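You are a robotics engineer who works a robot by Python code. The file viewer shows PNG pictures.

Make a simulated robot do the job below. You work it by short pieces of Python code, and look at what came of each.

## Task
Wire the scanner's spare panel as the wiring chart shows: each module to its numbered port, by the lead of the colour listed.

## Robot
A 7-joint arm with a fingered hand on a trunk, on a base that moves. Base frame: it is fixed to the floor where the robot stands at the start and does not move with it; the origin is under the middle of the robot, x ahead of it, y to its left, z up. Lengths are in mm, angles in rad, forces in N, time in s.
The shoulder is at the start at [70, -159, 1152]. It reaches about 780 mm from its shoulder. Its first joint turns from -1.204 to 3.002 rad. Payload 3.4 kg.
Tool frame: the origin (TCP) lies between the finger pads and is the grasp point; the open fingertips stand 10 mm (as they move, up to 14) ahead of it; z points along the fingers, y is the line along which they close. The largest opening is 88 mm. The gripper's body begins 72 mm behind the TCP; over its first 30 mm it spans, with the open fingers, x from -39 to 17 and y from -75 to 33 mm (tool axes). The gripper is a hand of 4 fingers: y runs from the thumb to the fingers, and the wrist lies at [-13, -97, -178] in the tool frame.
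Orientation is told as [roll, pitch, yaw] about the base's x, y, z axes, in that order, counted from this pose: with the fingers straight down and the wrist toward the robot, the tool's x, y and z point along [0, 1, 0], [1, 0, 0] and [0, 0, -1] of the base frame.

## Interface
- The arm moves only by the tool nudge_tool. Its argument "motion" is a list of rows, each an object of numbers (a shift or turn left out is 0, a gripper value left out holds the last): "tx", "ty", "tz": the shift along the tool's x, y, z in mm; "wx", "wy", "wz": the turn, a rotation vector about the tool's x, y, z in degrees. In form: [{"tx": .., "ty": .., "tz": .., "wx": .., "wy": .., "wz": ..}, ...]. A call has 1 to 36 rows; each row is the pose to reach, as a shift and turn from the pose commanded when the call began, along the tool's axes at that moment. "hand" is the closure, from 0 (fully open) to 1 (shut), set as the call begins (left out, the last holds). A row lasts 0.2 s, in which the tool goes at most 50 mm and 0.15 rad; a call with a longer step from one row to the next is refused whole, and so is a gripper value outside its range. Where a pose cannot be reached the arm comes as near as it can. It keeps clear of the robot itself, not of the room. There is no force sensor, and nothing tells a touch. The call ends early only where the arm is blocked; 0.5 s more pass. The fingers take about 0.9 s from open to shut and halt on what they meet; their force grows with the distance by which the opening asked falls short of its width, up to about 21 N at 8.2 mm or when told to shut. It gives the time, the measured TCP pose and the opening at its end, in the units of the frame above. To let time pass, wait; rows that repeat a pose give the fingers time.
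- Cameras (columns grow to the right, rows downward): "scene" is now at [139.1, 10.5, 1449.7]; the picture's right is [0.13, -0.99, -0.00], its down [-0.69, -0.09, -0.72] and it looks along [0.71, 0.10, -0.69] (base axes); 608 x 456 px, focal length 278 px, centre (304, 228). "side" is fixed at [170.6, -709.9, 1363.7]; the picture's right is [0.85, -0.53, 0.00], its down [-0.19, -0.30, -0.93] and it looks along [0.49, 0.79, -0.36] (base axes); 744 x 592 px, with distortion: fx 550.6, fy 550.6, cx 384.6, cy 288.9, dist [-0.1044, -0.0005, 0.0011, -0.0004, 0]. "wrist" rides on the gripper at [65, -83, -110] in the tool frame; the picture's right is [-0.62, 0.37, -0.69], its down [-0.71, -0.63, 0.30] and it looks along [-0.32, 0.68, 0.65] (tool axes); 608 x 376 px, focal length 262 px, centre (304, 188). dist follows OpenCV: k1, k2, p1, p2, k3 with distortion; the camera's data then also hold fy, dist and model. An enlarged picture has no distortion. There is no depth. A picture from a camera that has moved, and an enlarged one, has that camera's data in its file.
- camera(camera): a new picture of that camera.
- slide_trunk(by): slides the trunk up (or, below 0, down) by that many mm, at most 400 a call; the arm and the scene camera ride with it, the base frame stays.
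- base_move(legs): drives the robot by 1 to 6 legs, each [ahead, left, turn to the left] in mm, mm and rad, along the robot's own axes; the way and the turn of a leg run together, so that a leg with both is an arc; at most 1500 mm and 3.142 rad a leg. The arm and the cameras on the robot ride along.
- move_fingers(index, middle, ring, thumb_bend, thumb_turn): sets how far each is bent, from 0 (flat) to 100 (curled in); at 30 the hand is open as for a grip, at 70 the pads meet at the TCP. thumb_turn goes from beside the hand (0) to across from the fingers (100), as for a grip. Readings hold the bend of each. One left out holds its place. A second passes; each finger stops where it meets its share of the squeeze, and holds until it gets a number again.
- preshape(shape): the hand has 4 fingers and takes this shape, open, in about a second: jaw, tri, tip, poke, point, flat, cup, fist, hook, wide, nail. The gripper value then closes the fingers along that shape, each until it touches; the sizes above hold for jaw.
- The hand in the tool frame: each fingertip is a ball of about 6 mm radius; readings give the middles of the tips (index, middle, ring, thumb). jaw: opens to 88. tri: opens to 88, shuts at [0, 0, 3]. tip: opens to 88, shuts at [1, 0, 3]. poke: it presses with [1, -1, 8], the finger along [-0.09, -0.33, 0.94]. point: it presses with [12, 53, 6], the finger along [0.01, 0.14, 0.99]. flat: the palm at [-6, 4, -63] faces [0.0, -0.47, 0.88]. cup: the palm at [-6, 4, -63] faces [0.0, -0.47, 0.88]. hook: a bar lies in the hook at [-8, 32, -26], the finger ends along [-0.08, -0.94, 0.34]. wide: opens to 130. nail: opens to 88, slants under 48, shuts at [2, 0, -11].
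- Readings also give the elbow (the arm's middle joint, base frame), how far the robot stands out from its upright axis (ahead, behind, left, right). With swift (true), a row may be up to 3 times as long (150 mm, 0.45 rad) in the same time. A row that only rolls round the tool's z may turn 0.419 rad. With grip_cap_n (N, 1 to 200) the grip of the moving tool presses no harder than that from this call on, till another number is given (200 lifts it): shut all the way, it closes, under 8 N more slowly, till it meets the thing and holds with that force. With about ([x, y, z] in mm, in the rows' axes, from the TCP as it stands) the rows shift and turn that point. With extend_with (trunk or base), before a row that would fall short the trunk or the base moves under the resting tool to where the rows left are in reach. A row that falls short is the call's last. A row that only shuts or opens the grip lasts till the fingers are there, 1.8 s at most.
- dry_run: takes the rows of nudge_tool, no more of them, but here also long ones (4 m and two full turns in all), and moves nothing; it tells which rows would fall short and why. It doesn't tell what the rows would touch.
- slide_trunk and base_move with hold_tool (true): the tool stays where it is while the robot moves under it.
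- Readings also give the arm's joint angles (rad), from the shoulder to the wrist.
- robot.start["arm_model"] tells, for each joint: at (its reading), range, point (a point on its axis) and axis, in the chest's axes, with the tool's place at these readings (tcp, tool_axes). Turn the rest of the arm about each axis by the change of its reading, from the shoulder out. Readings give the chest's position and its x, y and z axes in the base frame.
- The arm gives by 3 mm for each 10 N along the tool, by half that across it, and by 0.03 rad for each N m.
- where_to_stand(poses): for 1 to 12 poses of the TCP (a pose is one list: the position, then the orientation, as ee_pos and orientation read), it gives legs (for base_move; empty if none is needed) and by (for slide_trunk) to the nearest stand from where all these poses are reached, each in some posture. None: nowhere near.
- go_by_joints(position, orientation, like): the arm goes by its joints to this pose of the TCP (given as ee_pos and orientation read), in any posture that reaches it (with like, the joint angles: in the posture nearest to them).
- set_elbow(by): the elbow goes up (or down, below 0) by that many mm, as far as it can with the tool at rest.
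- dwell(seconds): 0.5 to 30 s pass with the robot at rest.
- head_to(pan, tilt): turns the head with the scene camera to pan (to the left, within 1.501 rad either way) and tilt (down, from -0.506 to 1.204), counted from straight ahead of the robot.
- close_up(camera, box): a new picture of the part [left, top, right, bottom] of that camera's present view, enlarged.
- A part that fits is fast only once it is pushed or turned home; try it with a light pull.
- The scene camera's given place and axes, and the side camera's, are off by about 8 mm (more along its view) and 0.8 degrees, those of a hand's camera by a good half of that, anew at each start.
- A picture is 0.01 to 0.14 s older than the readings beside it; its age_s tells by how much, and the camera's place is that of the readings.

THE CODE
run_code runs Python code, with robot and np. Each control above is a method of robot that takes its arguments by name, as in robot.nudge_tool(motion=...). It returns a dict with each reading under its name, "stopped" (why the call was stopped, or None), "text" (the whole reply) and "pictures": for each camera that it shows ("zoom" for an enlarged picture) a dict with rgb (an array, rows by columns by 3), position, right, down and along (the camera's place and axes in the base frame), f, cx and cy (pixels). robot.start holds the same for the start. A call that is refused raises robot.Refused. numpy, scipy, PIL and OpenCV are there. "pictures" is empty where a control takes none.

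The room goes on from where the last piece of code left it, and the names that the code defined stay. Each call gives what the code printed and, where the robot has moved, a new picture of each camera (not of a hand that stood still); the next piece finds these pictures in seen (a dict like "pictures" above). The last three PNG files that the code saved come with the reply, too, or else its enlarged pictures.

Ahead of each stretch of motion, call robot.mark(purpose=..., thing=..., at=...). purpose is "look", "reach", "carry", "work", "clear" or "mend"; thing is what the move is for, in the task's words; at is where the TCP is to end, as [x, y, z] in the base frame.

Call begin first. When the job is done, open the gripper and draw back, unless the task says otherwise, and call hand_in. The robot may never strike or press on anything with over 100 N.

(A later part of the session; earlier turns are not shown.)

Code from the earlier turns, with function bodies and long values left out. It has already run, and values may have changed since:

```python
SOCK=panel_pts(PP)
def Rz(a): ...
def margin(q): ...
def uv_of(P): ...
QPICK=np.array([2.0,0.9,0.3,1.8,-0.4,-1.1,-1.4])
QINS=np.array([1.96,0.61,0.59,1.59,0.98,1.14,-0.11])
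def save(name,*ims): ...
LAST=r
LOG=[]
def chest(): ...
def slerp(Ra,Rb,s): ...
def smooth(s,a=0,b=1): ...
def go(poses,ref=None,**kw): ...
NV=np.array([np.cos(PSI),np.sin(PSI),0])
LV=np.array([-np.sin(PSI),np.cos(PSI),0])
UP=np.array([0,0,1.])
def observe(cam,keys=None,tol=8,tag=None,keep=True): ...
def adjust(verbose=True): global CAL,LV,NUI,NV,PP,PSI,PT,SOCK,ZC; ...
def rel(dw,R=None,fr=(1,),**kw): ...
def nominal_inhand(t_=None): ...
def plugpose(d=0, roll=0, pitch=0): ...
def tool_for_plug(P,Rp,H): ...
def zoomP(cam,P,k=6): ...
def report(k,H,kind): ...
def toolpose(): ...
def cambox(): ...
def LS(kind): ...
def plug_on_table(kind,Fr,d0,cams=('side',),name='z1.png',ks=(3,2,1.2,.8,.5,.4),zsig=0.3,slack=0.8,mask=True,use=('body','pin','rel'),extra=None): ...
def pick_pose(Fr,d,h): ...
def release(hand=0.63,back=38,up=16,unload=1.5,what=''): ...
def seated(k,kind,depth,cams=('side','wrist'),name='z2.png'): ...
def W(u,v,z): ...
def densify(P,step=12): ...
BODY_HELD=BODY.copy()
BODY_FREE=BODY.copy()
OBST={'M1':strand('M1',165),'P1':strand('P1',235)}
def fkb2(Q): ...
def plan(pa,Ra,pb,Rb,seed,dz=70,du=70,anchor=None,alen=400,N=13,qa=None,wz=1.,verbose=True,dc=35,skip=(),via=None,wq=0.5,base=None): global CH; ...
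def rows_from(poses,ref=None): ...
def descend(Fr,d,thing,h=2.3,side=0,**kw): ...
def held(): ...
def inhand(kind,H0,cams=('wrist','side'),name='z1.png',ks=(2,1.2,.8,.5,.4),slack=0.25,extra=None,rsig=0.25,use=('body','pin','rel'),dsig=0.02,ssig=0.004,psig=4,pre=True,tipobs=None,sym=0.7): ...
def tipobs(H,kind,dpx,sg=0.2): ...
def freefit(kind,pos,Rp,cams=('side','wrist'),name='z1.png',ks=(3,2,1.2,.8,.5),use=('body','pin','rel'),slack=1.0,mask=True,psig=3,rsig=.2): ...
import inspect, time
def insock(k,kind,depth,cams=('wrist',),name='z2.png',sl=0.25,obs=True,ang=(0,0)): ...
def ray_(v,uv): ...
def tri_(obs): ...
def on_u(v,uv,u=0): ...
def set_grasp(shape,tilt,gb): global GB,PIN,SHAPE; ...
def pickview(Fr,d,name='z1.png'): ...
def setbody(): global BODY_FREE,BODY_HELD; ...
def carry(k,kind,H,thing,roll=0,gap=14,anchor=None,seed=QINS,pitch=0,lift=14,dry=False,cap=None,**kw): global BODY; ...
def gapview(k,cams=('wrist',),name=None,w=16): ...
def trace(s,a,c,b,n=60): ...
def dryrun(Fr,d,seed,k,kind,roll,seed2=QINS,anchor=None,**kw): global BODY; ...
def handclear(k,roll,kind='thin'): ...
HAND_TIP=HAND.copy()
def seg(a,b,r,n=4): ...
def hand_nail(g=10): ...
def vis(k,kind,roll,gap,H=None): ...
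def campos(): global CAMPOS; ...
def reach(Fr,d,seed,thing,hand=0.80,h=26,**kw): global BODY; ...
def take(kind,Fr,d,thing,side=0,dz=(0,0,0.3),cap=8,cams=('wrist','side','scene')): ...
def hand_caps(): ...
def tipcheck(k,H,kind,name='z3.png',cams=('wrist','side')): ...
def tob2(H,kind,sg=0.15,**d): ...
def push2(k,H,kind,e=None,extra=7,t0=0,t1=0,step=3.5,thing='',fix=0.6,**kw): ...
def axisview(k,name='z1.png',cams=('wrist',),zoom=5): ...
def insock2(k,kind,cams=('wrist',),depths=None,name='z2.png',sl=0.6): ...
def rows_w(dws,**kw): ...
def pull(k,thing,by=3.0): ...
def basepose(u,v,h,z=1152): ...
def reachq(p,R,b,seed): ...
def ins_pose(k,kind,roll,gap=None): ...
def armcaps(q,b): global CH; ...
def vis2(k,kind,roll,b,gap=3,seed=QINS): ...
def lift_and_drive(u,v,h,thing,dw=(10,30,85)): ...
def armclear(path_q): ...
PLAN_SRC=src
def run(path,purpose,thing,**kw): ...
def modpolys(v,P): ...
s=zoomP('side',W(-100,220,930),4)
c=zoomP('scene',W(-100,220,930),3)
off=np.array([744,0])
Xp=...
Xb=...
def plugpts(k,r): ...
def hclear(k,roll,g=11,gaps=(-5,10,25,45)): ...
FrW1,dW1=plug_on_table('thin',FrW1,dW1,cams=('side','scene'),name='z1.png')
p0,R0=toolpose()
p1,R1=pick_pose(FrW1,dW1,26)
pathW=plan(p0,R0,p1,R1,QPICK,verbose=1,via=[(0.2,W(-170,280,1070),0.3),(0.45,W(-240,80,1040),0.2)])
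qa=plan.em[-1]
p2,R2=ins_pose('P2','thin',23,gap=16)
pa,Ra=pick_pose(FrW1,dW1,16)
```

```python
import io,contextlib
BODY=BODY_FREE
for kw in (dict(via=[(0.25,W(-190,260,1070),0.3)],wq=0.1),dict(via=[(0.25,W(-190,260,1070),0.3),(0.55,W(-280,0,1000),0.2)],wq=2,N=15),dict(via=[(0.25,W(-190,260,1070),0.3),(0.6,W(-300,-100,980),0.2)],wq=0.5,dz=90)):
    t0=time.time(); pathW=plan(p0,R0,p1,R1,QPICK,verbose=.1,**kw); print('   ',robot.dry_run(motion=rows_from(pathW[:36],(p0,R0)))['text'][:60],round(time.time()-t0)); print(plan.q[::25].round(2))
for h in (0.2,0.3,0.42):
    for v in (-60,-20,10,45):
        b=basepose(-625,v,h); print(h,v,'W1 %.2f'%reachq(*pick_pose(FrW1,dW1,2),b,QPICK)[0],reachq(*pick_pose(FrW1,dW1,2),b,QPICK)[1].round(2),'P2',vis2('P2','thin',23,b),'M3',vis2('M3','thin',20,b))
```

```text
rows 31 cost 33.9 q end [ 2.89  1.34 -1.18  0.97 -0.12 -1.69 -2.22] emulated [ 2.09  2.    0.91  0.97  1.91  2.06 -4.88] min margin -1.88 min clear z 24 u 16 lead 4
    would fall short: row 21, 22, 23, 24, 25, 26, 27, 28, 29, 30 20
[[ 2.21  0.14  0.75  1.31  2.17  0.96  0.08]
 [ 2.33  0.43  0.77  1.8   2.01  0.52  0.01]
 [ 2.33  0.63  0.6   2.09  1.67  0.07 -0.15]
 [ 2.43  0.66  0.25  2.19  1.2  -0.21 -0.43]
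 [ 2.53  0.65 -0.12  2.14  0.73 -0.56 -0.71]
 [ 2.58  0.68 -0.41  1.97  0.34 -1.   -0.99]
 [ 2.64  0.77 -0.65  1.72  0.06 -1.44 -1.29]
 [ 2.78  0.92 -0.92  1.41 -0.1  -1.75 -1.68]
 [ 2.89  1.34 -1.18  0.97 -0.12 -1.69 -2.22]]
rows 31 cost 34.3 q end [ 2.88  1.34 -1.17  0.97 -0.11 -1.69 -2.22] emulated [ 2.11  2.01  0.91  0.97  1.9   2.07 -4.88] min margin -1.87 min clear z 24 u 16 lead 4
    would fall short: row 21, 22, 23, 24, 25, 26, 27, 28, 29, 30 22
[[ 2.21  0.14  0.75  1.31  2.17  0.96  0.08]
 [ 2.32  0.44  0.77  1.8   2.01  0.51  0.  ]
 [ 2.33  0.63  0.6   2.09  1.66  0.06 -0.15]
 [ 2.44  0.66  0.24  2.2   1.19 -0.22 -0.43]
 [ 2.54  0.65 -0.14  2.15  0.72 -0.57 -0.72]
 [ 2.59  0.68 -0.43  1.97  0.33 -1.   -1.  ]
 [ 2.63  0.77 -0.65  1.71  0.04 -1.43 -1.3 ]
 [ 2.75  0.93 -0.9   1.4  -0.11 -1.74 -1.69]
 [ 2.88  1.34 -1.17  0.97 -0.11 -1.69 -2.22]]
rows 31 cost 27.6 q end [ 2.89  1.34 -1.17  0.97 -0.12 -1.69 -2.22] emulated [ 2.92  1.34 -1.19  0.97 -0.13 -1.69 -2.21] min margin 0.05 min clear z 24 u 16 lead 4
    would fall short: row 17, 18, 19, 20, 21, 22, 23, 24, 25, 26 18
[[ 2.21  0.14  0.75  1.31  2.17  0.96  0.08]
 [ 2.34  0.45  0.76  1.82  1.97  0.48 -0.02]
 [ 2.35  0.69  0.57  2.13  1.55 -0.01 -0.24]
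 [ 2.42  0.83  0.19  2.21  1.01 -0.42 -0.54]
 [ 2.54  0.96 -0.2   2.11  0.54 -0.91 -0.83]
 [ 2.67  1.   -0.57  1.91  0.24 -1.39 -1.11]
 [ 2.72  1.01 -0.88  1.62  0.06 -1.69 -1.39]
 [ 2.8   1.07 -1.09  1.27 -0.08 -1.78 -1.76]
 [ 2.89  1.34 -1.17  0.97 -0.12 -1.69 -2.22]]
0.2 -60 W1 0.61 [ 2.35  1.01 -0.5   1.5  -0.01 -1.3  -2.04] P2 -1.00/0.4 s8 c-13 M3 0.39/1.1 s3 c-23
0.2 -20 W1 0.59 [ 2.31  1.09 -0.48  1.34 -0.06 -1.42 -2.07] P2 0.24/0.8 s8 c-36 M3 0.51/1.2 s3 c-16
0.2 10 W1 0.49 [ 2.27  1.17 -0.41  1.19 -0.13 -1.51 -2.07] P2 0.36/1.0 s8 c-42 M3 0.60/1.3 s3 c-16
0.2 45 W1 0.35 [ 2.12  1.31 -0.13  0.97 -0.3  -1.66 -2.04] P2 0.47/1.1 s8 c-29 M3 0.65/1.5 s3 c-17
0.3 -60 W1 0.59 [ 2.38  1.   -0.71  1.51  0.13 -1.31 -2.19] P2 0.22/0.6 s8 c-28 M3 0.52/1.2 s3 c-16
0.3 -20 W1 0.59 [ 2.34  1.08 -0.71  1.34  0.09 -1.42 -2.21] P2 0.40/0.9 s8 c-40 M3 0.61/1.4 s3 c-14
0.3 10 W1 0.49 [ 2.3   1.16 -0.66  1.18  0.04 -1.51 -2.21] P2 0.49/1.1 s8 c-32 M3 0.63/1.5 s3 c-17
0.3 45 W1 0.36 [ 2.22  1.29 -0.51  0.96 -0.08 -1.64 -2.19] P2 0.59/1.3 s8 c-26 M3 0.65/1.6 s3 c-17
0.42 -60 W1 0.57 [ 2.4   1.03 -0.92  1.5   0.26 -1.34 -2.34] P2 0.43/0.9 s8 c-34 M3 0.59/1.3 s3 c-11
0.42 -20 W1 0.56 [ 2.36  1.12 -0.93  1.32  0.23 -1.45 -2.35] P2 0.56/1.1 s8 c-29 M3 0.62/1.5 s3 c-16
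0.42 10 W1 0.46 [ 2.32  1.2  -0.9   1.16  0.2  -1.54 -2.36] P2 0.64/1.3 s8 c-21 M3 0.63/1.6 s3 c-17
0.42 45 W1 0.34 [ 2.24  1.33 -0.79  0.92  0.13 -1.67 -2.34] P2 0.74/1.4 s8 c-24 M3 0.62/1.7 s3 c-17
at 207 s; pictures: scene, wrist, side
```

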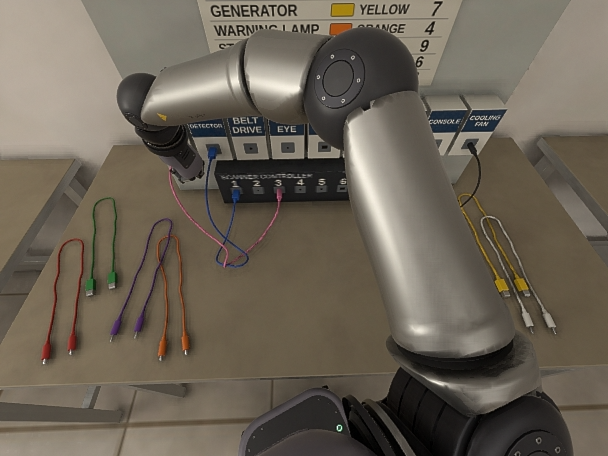

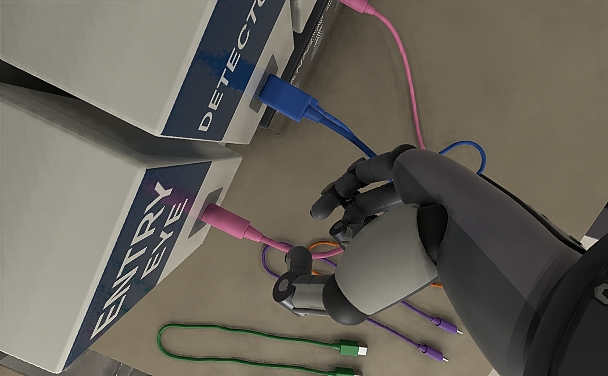

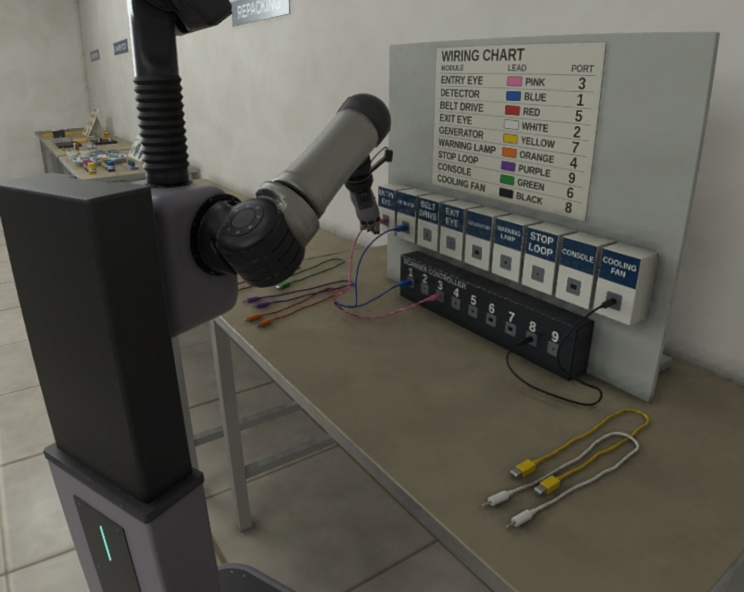

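```python
FK_SRC=inspect.getsource(fkb2).replace("nv=np.linalg.svd(J)[2][:,-1]","_,sv,Vt=np.linalg.svd(J); nv=Vt[:,-1]; fkb2.sv=sv[:,-1]"); exec(FK_SRC)
CH=chest(); fkb2(plan.q[::10]); print(fkb2.sv.round(3))
fkb2(np.array([l['joint angles'] for l in LOG[-40:]])); print(fkb2.sv.round(2))
PLAN_SRC=PLAN_SRC.replace("z,u,c=clear(x,R); dQ=np.diff(Q,axis=0)","sv=fkb2.sv; z,u,c=clear(x,R); dQ=np.diff(Q,axis=0)").replace("r=[dQ.ravel()*3,","r=[np.maximum(min(SVMIN,sv[0],sv[-1])-sv,0)*40,dQ.ravel()*3,")
PLAN_SRC=PLAN_SRC.replace("v0=(qa+(qb-qa)*S[1:,None]).ravel();","v0=(qa+(qb-qa)*S[1:,None]+np.sin(np.pi*S[1:,None])*np.array(bump)).ravel();").replace("wq=0.5,base=None)","wq=0.5,base=None,bump=(0,)*7)")
SVMIN=0.16; exec(PLAN_SRC)
for kw in (dict(via=[(0.25,W(-190,260,1070),0.3)],bump=(0,0,0,0,-.5,.6,0)),):
    t0=time.time(); pathW=plan(p0,R0,p1,R1,QPICK,verbose=1,**kw); print('   ',robot.dry_run(motion=rows_from(pathW[:36],(p0,R0)))['text'][:60],round(time.time()-t0)); print(plan.q[::25].round(2)); fkb2(plan.q[::10]); print(fkb2.sv.round(3))
```

```text
[0.294 0.301 0.262 0.18  0.085 0.007 0.099 0.199 0.309 0.337 0.31  0.303 0.315 0.337 0.355 0.359 0.346 0.32  0.287 0.248 0.21 ]
[0.33 0.33 0.43 0.43 0.43 0.43 0.35 0.35 0.35 0.36 0.36 0.18 0.1  0.1  0.34 0.33 0.33 0.33 0.33 0.31 0.37 0.34 0.34 0.29 0.28 0.27 0.27 0.26 0.27 0.29 0.39
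 0.38 0.38 0.42 0.42 0.28 0.26 0.22 0.23 0.29]
rows 35 cost 33.0 q end [ 2.69  1.32 -1.08  0.97 -0.02 -1.68 -2.27] emulated [ 2.65  1.31 -1.06  0.97 -0.01 -1.68 -2.28] min margin 0.23 min clear z 24 u 15 lead 4
   0 [-58. 305.] 1039.0 dir [ 0.98  0.11 -0.17] clear z 167 u 15 lead 4 
   5 [-117.  293.] 1050.0 dir [ 0.94  0.01 -0.34] clear z 169 u 75 lead 37 
   10 [-130.  187.] 1039.0 dir [0.95 0.31 0.1 ] clear z 144 u 89 lead 64 
   15 [-139.   84.] 1034.0 dir [0.58 0.58 0.57] clear z 133 u 108 lead 118 
   20 [-171.  -35.] 1037.0 dir [-0.05  0.74  0.67] clear z 153 u 104 lead 89 
   25 [-223. -181.] 1035.0 dir [-0.66  0.63  0.41] clear z 170 u 110 lead 73 
   30 [-296. -349.] 954.0 dir [-0.97  0.19  0.15] clear z 100 u 141 lead 103 
   34 [-332. -399.] 872.0 dir [-1.    0.04 -0.  ] clear z 24 u 180 lead 166 
    every row is in reach
fingertips at the last pose, as now be 15
[[ 2.21  0.14  0.75  1.31  2.17  0.96  0.08]
 [ 2.38  0.34  0.68  1.77  2.14  0.45  0.54]
 [ 2.56  0.34  0.41  2.06  2.1  -0.08  0.71]
 [ 2.63  0.29  0.07  2.23  2.05 -0.54  0.3 ]
 [ 2.61  0.41 -0.29  2.24  1.75 -0.91 -0.29]
 [ 2.63  0.55 -0.64  2.06  1.27 -1.24 -0.75]
 [ 2.69  0.64 -0.89  1.74  0.78 -1.56 -1.14]
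 [ 2.72  0.82 -1.04  1.4   0.32 -1.76 -1.63]
 [ 2.69  1.32 -1.08  0.97 -0.02 -1.68 -2.27]]
[0.294 0.303 0.276 0.219 0.17  0.151 0.162 0.189 0.221 0.259 0.307 0.368 0.422 0.435 0.43  0.417 0.398 0.37  0.332 0.27  0.196]
at 207 s; pictures: scene, wrist, side
```

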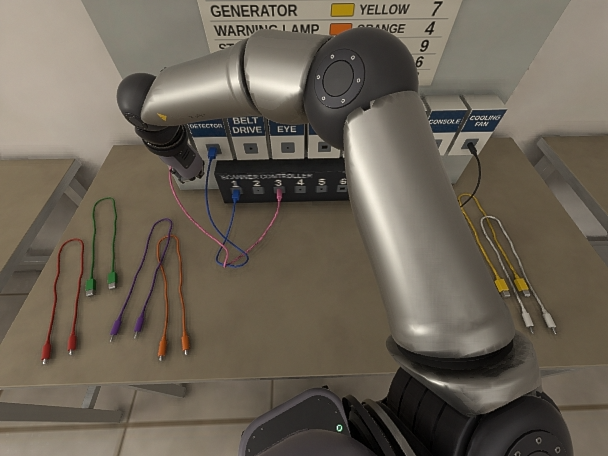

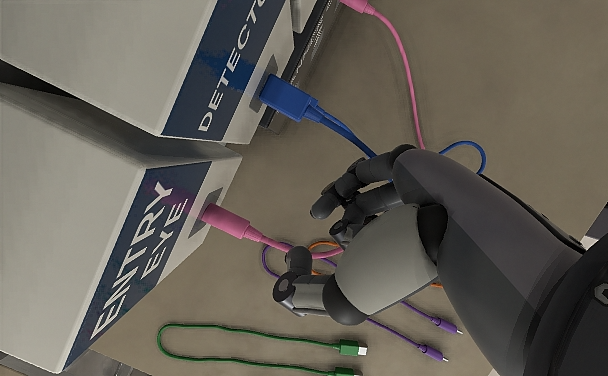

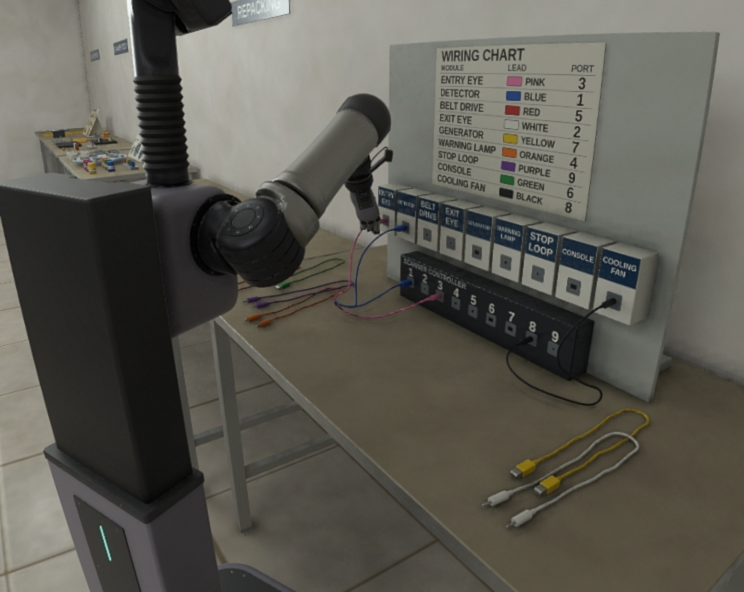

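```python
armclear(plan.em); print(plan.clear[2].round()); qa=plan.em[-1]
BODY=BODY_HELD; p2,R2=ins_pose('P2','thin',23,gap=16); pa,Ra=pick_pose(FrW1,dW1,16)
VIAW=[(0.15,W(-310,-370,950),0.4),(0.5,W(-230,-100,980),0.2),(0.85,W(-105,150,935),0.3)]
pp=plan(pa,Ra,p2,R2,QINS,qa=qa,verbose=1,dz=95,via=VIAW); armclear(plan.em); print(plan.clear[2].round())
ok=min(margin(q) for q in plan.em)>0.08
if ok:
    run(pathW,'reach','white lead, first plug',hand=0.81)
    FrW1,dW1=plug_on_table('thin',FrW1,dW1,cams=('side','wrist'),name='z2.png')
```

```text
arm clear of leads [104. 114. 127. 161. 188. 180. 125.  82.  73.  87. 123. 165.] min 73 of panel min 110
[  4.   6.  14.  23.  30.  37.  41.  34.  38.  49.  64.  82. 101. 102. 108. 118. 132. 142. 121. 103.  89.  79.  75.  76.  73.  73.  77.  78.  80.  89. 103.
 125. 146. 160. 166.]
rows 30 cost 20.2 q end [ 2.14 -0.04  0.3   1.58  1.87  0.8   0.37] emulated [ 2.14 -0.03  0.31  1.58  1.86  0.81  0.38] min margin 0.24 min clear z 22 u 14 lead -1
   0 [-332. -399.] 871.0 dir [-1.    0.04  0.03] clear z 22 u 175 lead 165 
   5 [-263. -303.] 966.0 dir [-0.97  0.22  0.08] clear z 104 u 95 lead 59 
   10 [-172. -122.] 956.0 dir [-0.7   0.6  -0.39] clear z 97 u 97 lead 95 
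   15 [-123.   30.] 955.0 dir [-0.08  0.87 -0.49] clear z 94 u 78 lead 108 
   20 [-110.  124.] 939.0 dir [ 0.53  0.81 -0.25] clear z 84 u 81 lead 54 
   25 [-82. 168.] 911.0 dir [ 0.93  0.36 -0.06] clear z 57 u 52 lead 22 
   29 [-44. 165.] 892.0 dir [1.   0.06 0.  ] clear z 34 u 14 lead -1 
arm clear of leads [166. 110.  58. 122. 195. 204. 154. 108.  66.  26.] min 19 of panel min 83
[165. 155. 137. 110.  78.  59.  57.  71.  83.  83.  95. 111. 126. 144. 127. 108.  93.  80.  69.  61.  54.  47.  40.  34.  28.  22.  15.   7.   2.  -1.]
t 215.8 pos [602.7, -321.0, 875.1] ori [0.611, 0.002, 1.531] gap 16.5 q [2.618, 1.278, -1.063, 1.007, 0.03, -1.672, -2.293] elbow [580.2, -230.4, 1193.9] chest [281.5, 102.8, 1150.8] tips [1.9, 15.1, -10.8] [2.1, -14.5, -10.8]  ["joints allow a turn about the tool's z of: [5.585, -1.047]"]
   err [0.68 0.15 3.39] [-0.11  0.01  0.16]
plug [ 587.94 -320.48  855.66] uv [-346. -397.] deg -182.5 scale 0.008 slack [-0.79  0.99] sd [0.23 0.21 0.27 0.  ] rms 0.53 148
at 216 s; pictures: scene, wrist, side, z2.png
```

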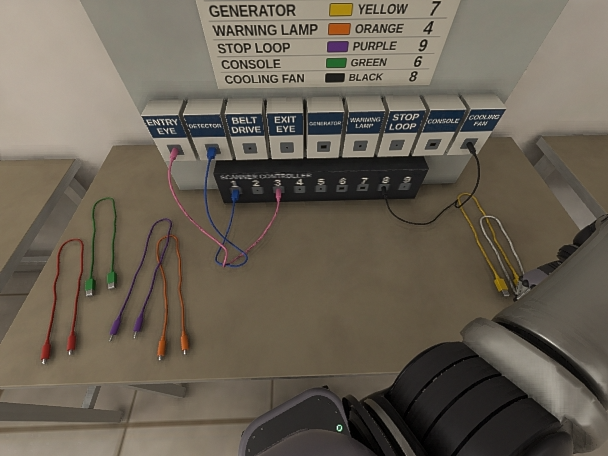

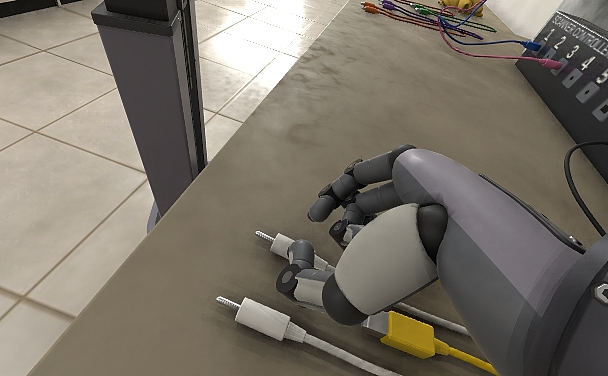

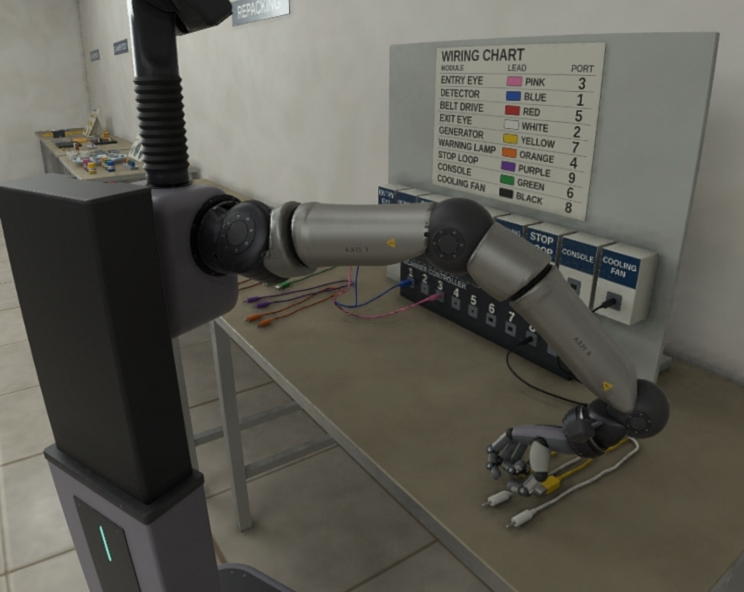

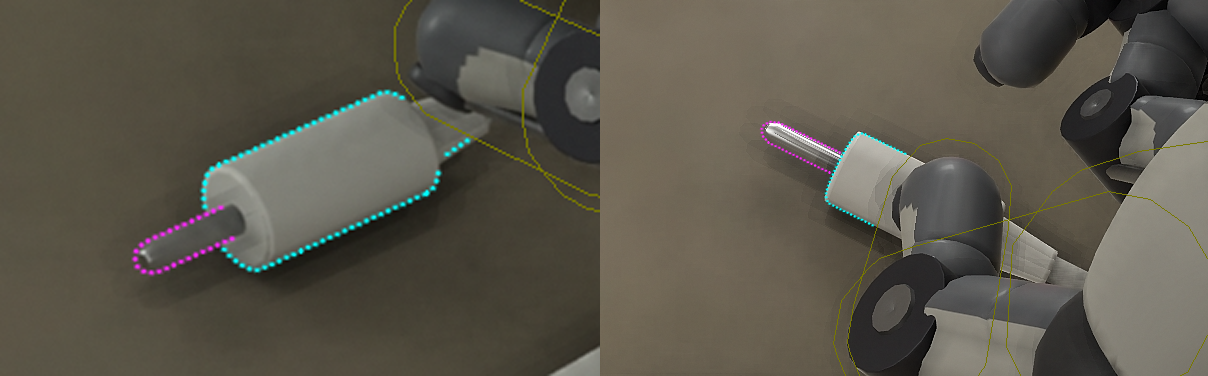

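```python
descend(FrW1,dW1,'white lead, first plug',h=1.7,side=0.8)
pickview(FrW1,dW1)
p,R=toolpose(); tp=np.array(LAST['fingertips']); m_=((p+R@(tp[0]+tp[3])/2-FrW1)@Rz(dW1)); print(m_)
H=take('thin',FrW1,dW1,'white lead, first plug',side=-float(np.clip(m_[1],-1.5,1.5))*.7,dz=tuple(float(np.clip(1.7-m_[2],-1.2,1.2))+np.array([0,0,.3])),cams=('wrist','side'))
carry('P2','thin',H,'',roll=23,gap=18,dry=True,dz=95,via=VIAW); armclear(plan.em)
```

```text
t 216.9 pos [603.3, -318.5, 848.7] ori [0.611, 0.002, 1.531] gap 16.5 q [2.594, 1.365, -0.955, 0.948, -0.047, -1.655, -2.246] elbow [574.3, -236.4, 1169.7] chest [281.4, 102.8, 1150.8] tips [1.9, 15.1, -10.8] [2.1, -14.5, -10.8]  ["joints allow a turn about the tool's z of: [5.411, -0.524]"]
   err [1.26 1.8  1.33] [-0.11  0.01  0.24]
   cam err [0.38 0.33 0.6 ]
index,thumb in plug [-19.  -16.3   2.2] [-19.   13.3   2.4]
[-19.017  -1.479   2.3  ]
t 218.2 pos [603.9, -319.0, 848.5] ori [0.611, 0.002, 1.531] gap 7.8 q [2.592, 1.368, -0.951, 0.942, -0.051, -1.656, -2.246] elbow [572.9, -232.5, 1169.0] chest [281.5, 102.8, 1150.8] tips [3.6, 9.1, -11.9] [1.9, -10.6, -12.0]  ["joints allow a turn about the tool's z of: [5.411, -0.524]"]
   err [1.52 2.01 0.83] [-0.02 -0.05  0.03]
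inhand [15.95 -1.17  3.07] roll,pitch,yaw [ 0.1 -0.4 -0.8] index,thumb in plug [-18.5 -10.5   5.3] [-20.2   9.2   4.4] slack [-0.47 -0.79] sd [0.14 0.19 0.24] [0.5 0.5 0.4] rms 0.56 179 dims [26.16  5.95 13.88  1.73]
rows 31 cost 20.0 q end [ 2.16 -0.07  0.28  1.59  1.91  0.77  0.35] emulated [ 2.15 -0.06  0.29  1.59  1.89  0.78  0.36] min margin 0.25 min clear z 22 u 17 lead -1
   0 [-329. -398.] 871.0 dir [-1.    0.03  0.02] clear z 22 u 172 lead 162 
   5 [-260. -311.] 973.0 dir [-0.98  0.19 -0.  ] clear z 110 u 103 lead 66 
   10 [-172. -155.] 962.0 dir [-0.7   0.51 -0.5 ] clear z 100 u 101 lead 87 
   15 [-120.   -5.] 960.0 dir [-0.1   0.77 -0.63] clear z 95 u 78 lead 135 
   20 [-113.  102.] 945.0 dir [ 0.46  0.82 -0.34] clear z 88 u 83 lead 66 
   25 [-93. 158.] 918.0 dir [ 0.88  0.47 -0.1 ] clear z 67 u 64 lead 28 
   30 [-47. 163.] 893.0 dir [ 1.    0.08 -0.  ] clear z 35 u 17 lead -1 
NOT MOVED 33 every row is in reach
fingertips at the last pose, as now bent (base frame): [[850.0, 244.0, 901.0], [823.0, 244.0, 925.0], [808.0, 247.0, 923.0], [847.0, 262.0, 909.0]]
arm clear of leads [162. 107.  73. 121. 194. 216. 168. 122.  80.  38.  23.] min 23 of panel min 86
at 218 s; pictures: scene, wrist, side, z1.png, z3.png
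```

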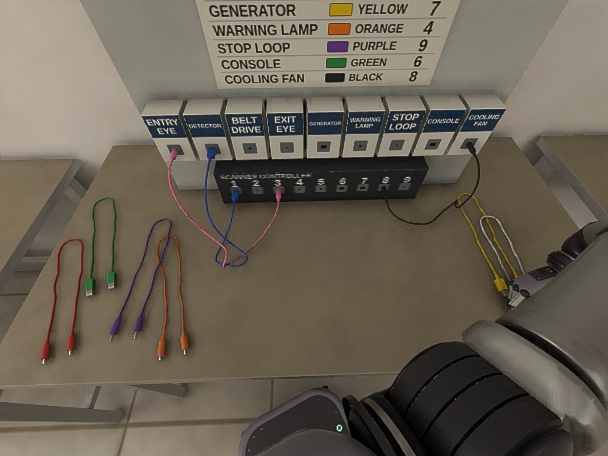

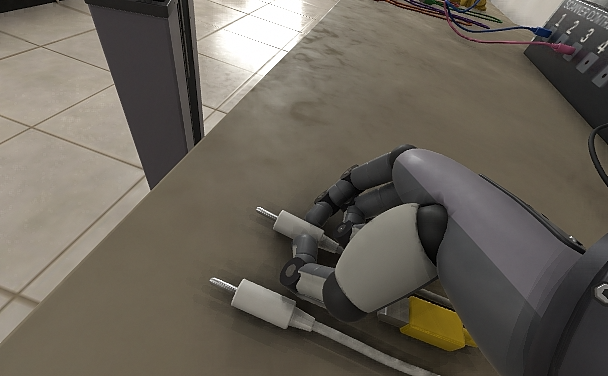

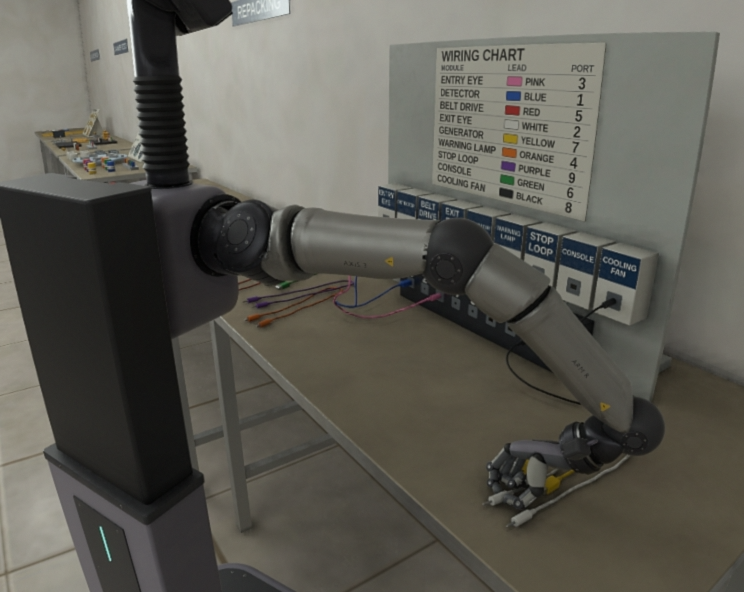

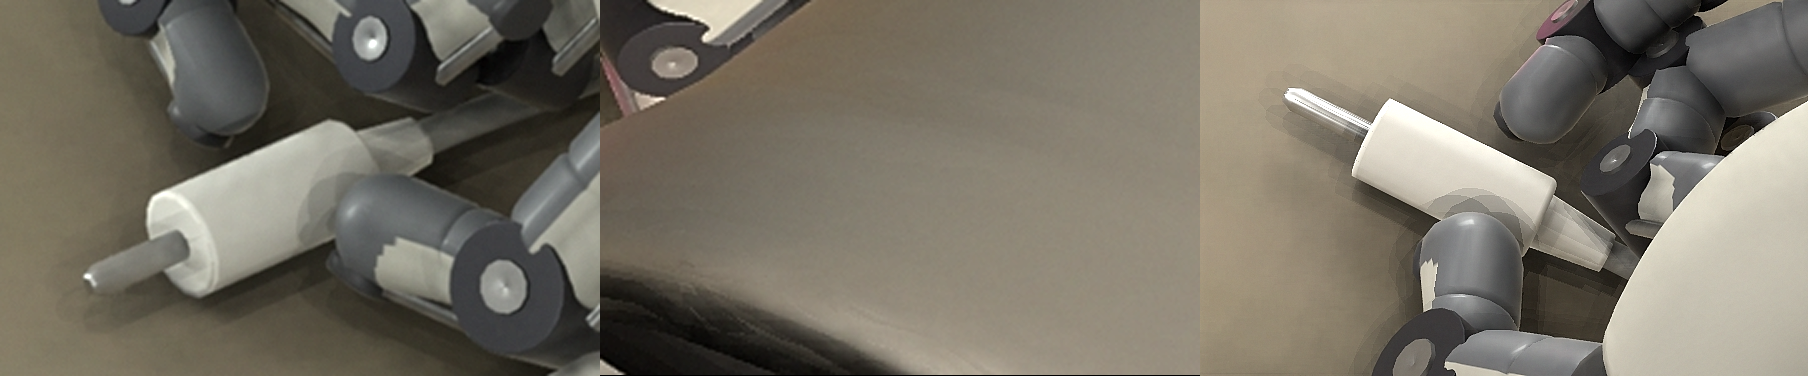

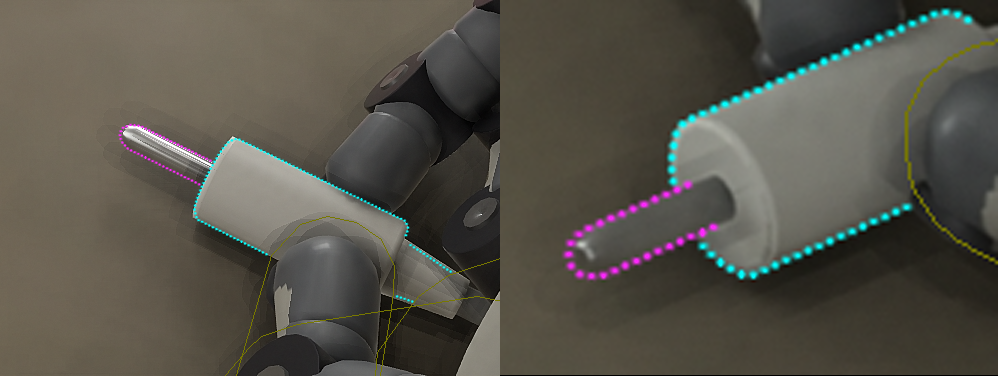

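```python
robot.mark(purpose='reach',thing='white lead, first plug',at=(toolpose()[0]-UP*1.6).tolist())
rel(-UP*1.7,fr=(1,),grip_cap_n=3)
H=inhand('thin',H,cams=('wrist',),name='z2.png')
H=(np.array([16.6,H[0][1]-0.5,1.3]),H[1]); print(H[0])
if carry('P2','thin',H,'white lead, plug to port 2',roll=23,gap=18,dz=95,via=VIAW,cap=8):
    g=observe('wrist',tol=5)
    if g: adjust(False)
    H=inhand('thin',H,cams=('wrist',),ks=(3,2,1.2,.8,.5,.4)); report('P2',H,'thin'); tipcheck('P2',H,'thin')
```

```text
t 219.1 pos [603.8, -319.3, 848.0] ori [0.611, 0.002, 1.531] gap 7.7 q [2.592, 1.374, -0.946, 0.935, -0.056, -1.66, -2.243] elbow [572.9, -233.5, 1168.6] chest [281.2, 103.0, 1150.9] tips [3.0, 7.7, -10.9] [1.9, -10.6, -12.0]  ["joints allow a turn about the tool's z of: [5.411, -0.524]"]
inhand [16.24 -1.94  2.59] roll,pitch,yaw [0.1 1.1 0. ] index,thumb in plug [-18.7  -9.6   3.1] [-20.2   8.7   3.3] slack [] sd [0.24 0.36 0.47] [0.6 0.8 0.6] rms 0.51 101 dims [26.06  5.92 13.83  1.71]
[16.6   -2.444  1.3  ]
rows 31 cost 20.5 q end [ 2.14 -0.06  0.29  1.58  1.87  0.8   0.41] emulated [ 2.14 -0.05  0.3   1.58  1.85  0.81  0.41] min margin 0.24 min clear z 21 u 16 lead -2
t 227.1 pos [854.9, 257.7, 889.5] ori [0.635, 0.402, -1.511] gap 5.7 q [2.142, -0.035, 0.309, 1.593, 1.833, 0.813, 0.424] elbow [631.1, 129.6, 1278.3] chest [282.1, 106.7, 1150.5] tips [3.1, 9.3, -10.2] [2.6, -9.9, -11.6]  ["joints allow a turn about the tool's z of: [5.934, -0.698]"]
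   err [ 2.81 -0.05 -0.67] [ 0.11 -0.25 -0.23]
wrist227.1 saw ['P2', 'P4', 'P5']
inhand [14.32 -5.02  5.39] roll,pitch,yaw [ 0.1  1.2 10.8] index,thumb in plug [-20.6 -10.6   6. ] [-18.2   8.4   6.8] slack [] sd [0.25 0.37 0.54] [0.6 0.8 0.5] rms 0.48 102 dims [26.11  5.93 13.85  1.72]
tip from socket (in,left,up) [-17.17   4.26  -1.59] face [-30.78   1.92  -2.63] yaw left 9.8 pitch up 4.3 roll 23.0
at 231 s; pictures: scene, wrist, side, z2.png, z1.png, z3.png
```

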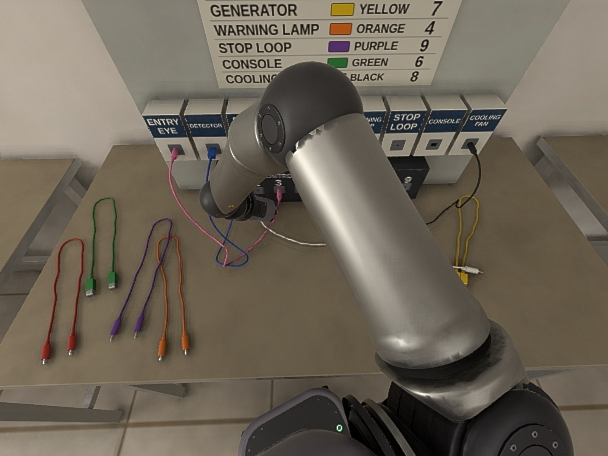

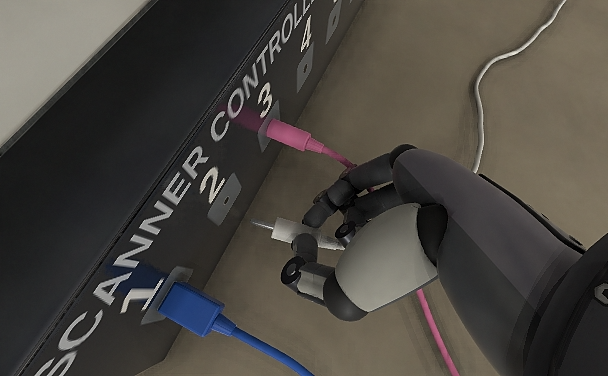

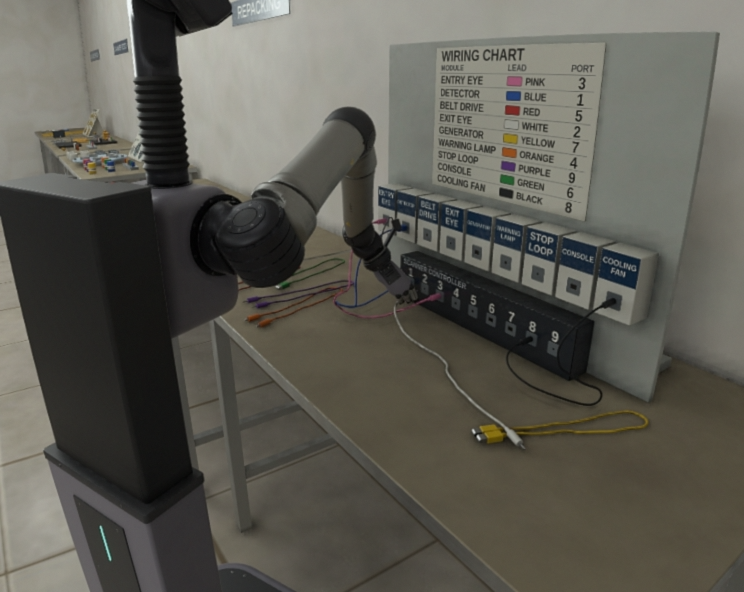

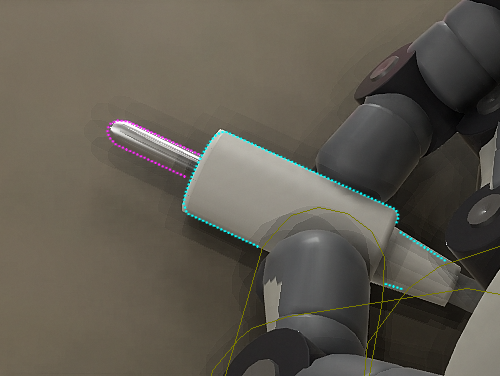

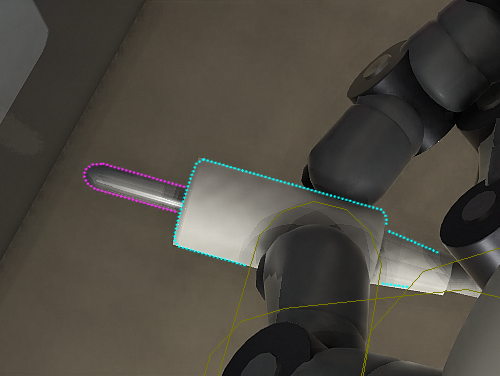

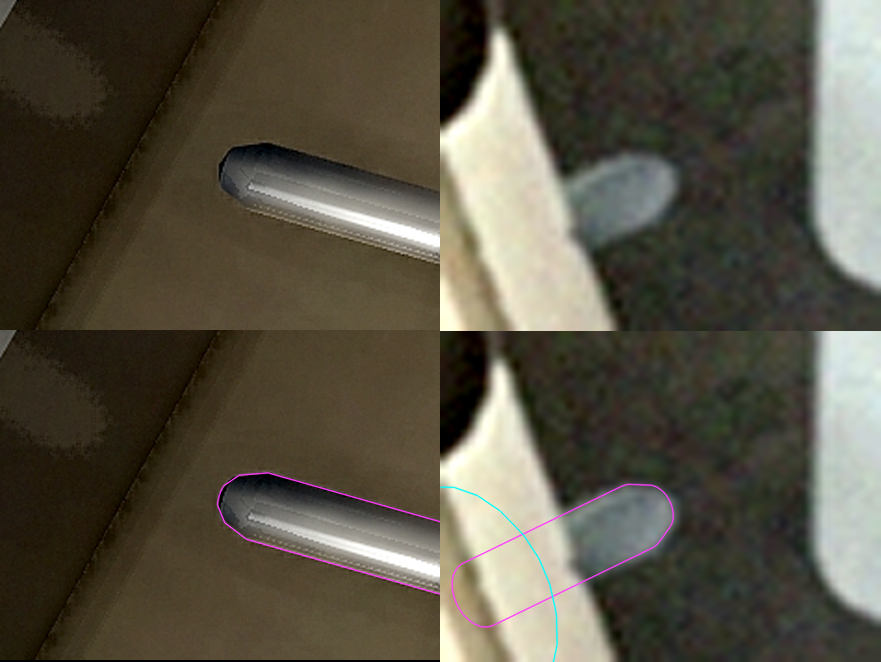

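```python
H0=H; H=inhand('thin',H,cams=('wrist',),pre=False,ks=(2,1.2,.7,.4)); 
tipd=np.linalg.norm((H[0]+13.85*H[1][:,0])-(H0[0]+13.85*H0[1][:,0])); print('tip moved',tipd.round(2))
def align2(k,H,kind,gap,roll,yaw=0,pitch=0,enter=(),n=3,**kw):
    p0,R0=toolpose(); B=plugpose(); Rp=plugpose(np.radians(yaw),np.radians(roll),-np.radians(pitch)); tip=SOCK[k]-NV*gap
    R1=Rp@H[1].T; th=H[0]+LS(kind)*H[1][:,0]; t0_=p0+R0@th; e=B.T@(tip-t0_); path=[]
    for s in np.arange(1,n+1)/n:
        s2=smooth(s,-.25,1); s3=min(1,s*1.5); R=slerp(R0,R1,s3); path.append((t0_+B@(e*[s2,s3,s3])-R@th,R))
    for x in enter: path.append((SOCK[k]+NV*x-R1@th,R1))
    return go(path,ref=(p0,R0),**kw)
robot.mark(purpose='carry',thing='white lead, plug to port 2',at=(toolpose()[0]+NV*15).tolist())
if tipd<0.7:
    align2('P2',H,'thin',gap=2.2,roll=26,yaw=3,pitch=2.5,grip_cap_n=6)
    g=observe('wrist',tol=5)
    if g: adjust(False)
    H=inhand('thin',H,cams=('wrist',),pre=False,ks=(2,1.2,.7,.4)); report('P2',H,'thin')
elif tipd<5:
    align2('P2',H,'thin',gap=2.2,roll=26,yaw=3,pitch=2.5,enter=(-0.3,2,4.5),grip_cap_n=6)
tipcheck('P2',H,'thin')
```

```text
inhand [14.28 -4.94  5.5 ] roll,pitch,yaw [ 0.   1.  10.9] index,thumb in plug [-20.6 -10.6   6.1] [-18.2   8.5   7. ] slack [] sd [0.25 0.37 0.54] [0.6 0.7 0.5] rms 0.43 101 dims [26.12  5.93 13.86  1.72]
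tip moved 0.1
t 232.6 pos [867.6, 257.1, 893.5] ori [0.578, 0.455, -1.649] gap 5.6 q [2.1, 0.024, 0.349, 1.484, 1.937, 0.876, 0.361] elbow [640.9, 117.4, 1271.5] chest [282.2, 106.7, 1150.5] tips [3.1, 9.3, -10.2] [2.6, -9.9, -11.6]  ["joints allow a turn about the tool's z of: [5.76, -0.873]"]
   err [0.6  1.25 0.08] [ 0.02  0.34 -0.03]
wrist232.6 saw ['P2', 'P4']
inhand [14.42 -5.06  5.31] roll,pitch,yaw [ 0.1  0.1 11.4] index,thumb in plug [-20.7 -10.5   6.2] [-18.1   8.6   7. ] slack [] sd [0.27 0.38 0.54] [0.6 0.8 0.6] rms 0.44 101 dims [26.11  5.93 13.85  1.72]
tip from socket (in,left,up) [-2.37 -0.1  -0.17] face [-16.18  -0.79  -0.98] yaw left 2.9 pitch up 3.3 roll 26.0
at 233 s; pictures: scene, wrist, side, z1.png, z3.png
```

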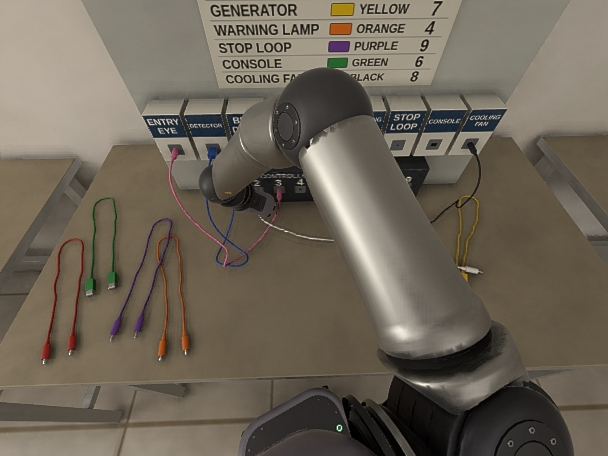

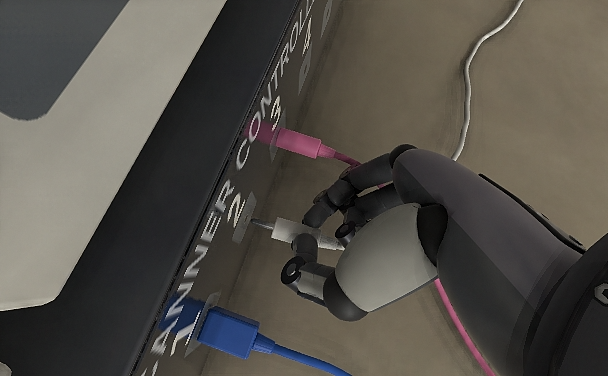

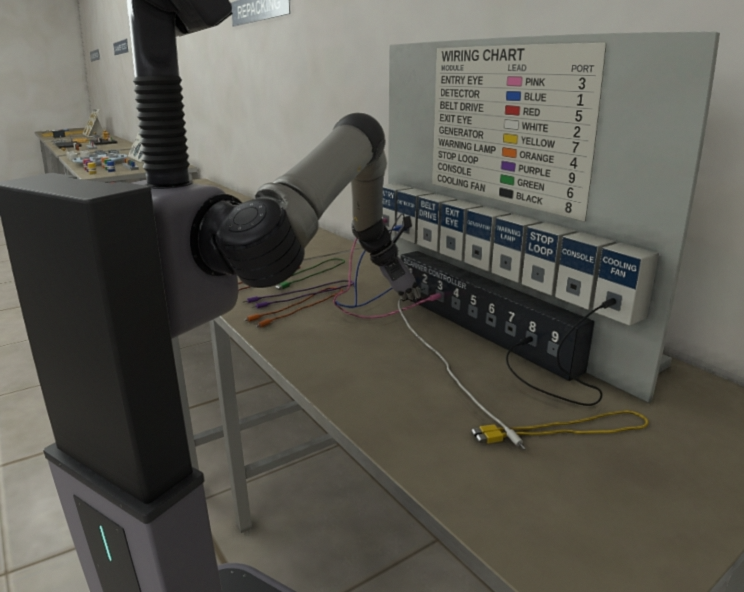

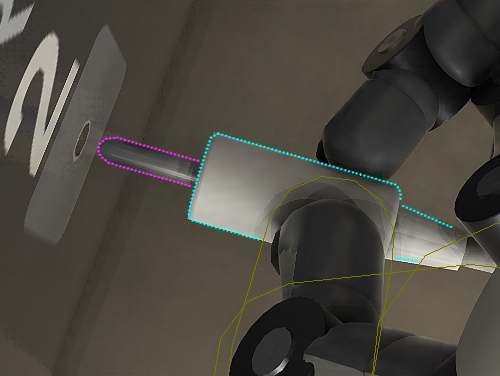

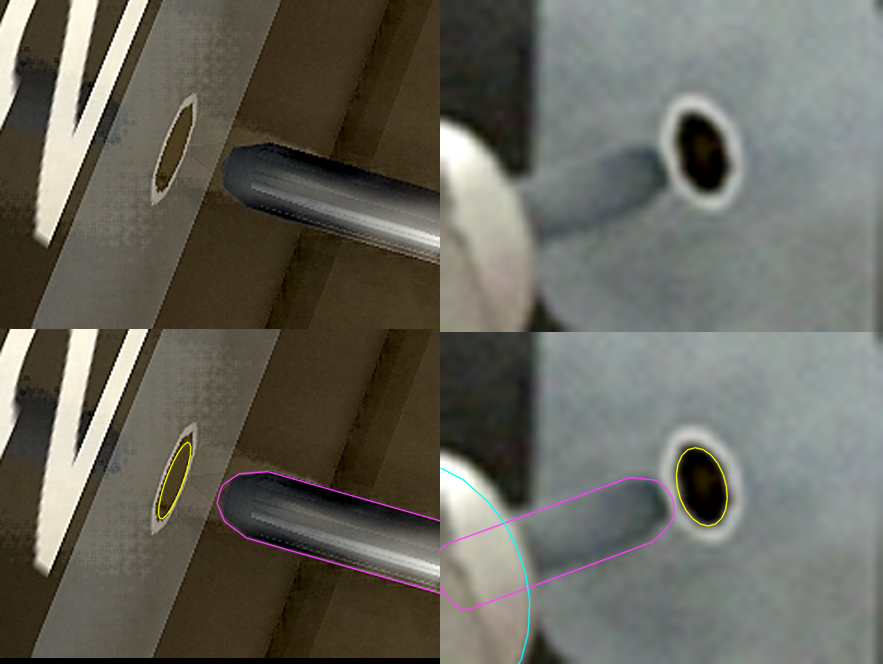

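```python
print('camera u',max(uv_of(x)[0] for x in cambox()).round(1))
push2('P2',H,'thin',e=[-2.5,-0.1,0.0],extra=7.3-13.85,t0=0,t1=0,fix=0,step=2.7,thing='white lead, plug into port 2')
Hs=insock('P2','thin',6,obs=True,sl=0.4,name='z1.png'); axisview('P2',name='z2.png',cams=('wrist','side'))
```

```text
camera u -15.5
t 234.1 pos [876.5, 258.4, 895.4] ori [0.58, 0.455, -1.649] gap 5.0 q [2.082, 0.035, 0.354, 1.44, 1.944, 0.89, 0.326] elbow [641.5, 116.7, 1263.3] chest [281.0, 106.4, 1151.5] tips [3.4, 9.0, -8.8] [2.6, -9.9, -11.6]  ["joints allow a turn about the tool's z of: [5.76, -1.047]"]
   lag (in,left,up) [ 1.29  1.28 -0.83] camera u -7.1
wrist234.1 saw []
insock P2 depth 4.76 gap 9.09 pitch up,yaw left [0.6 3. ] slack [ 0.14 -0.51] rms 0.68 64 index,thumb in plug [-18.2 -11.9   0.5] [-17.2   4.4  10.5]
at 234 s; pictures: scene, wrist, side, z1.png, z2.png
```

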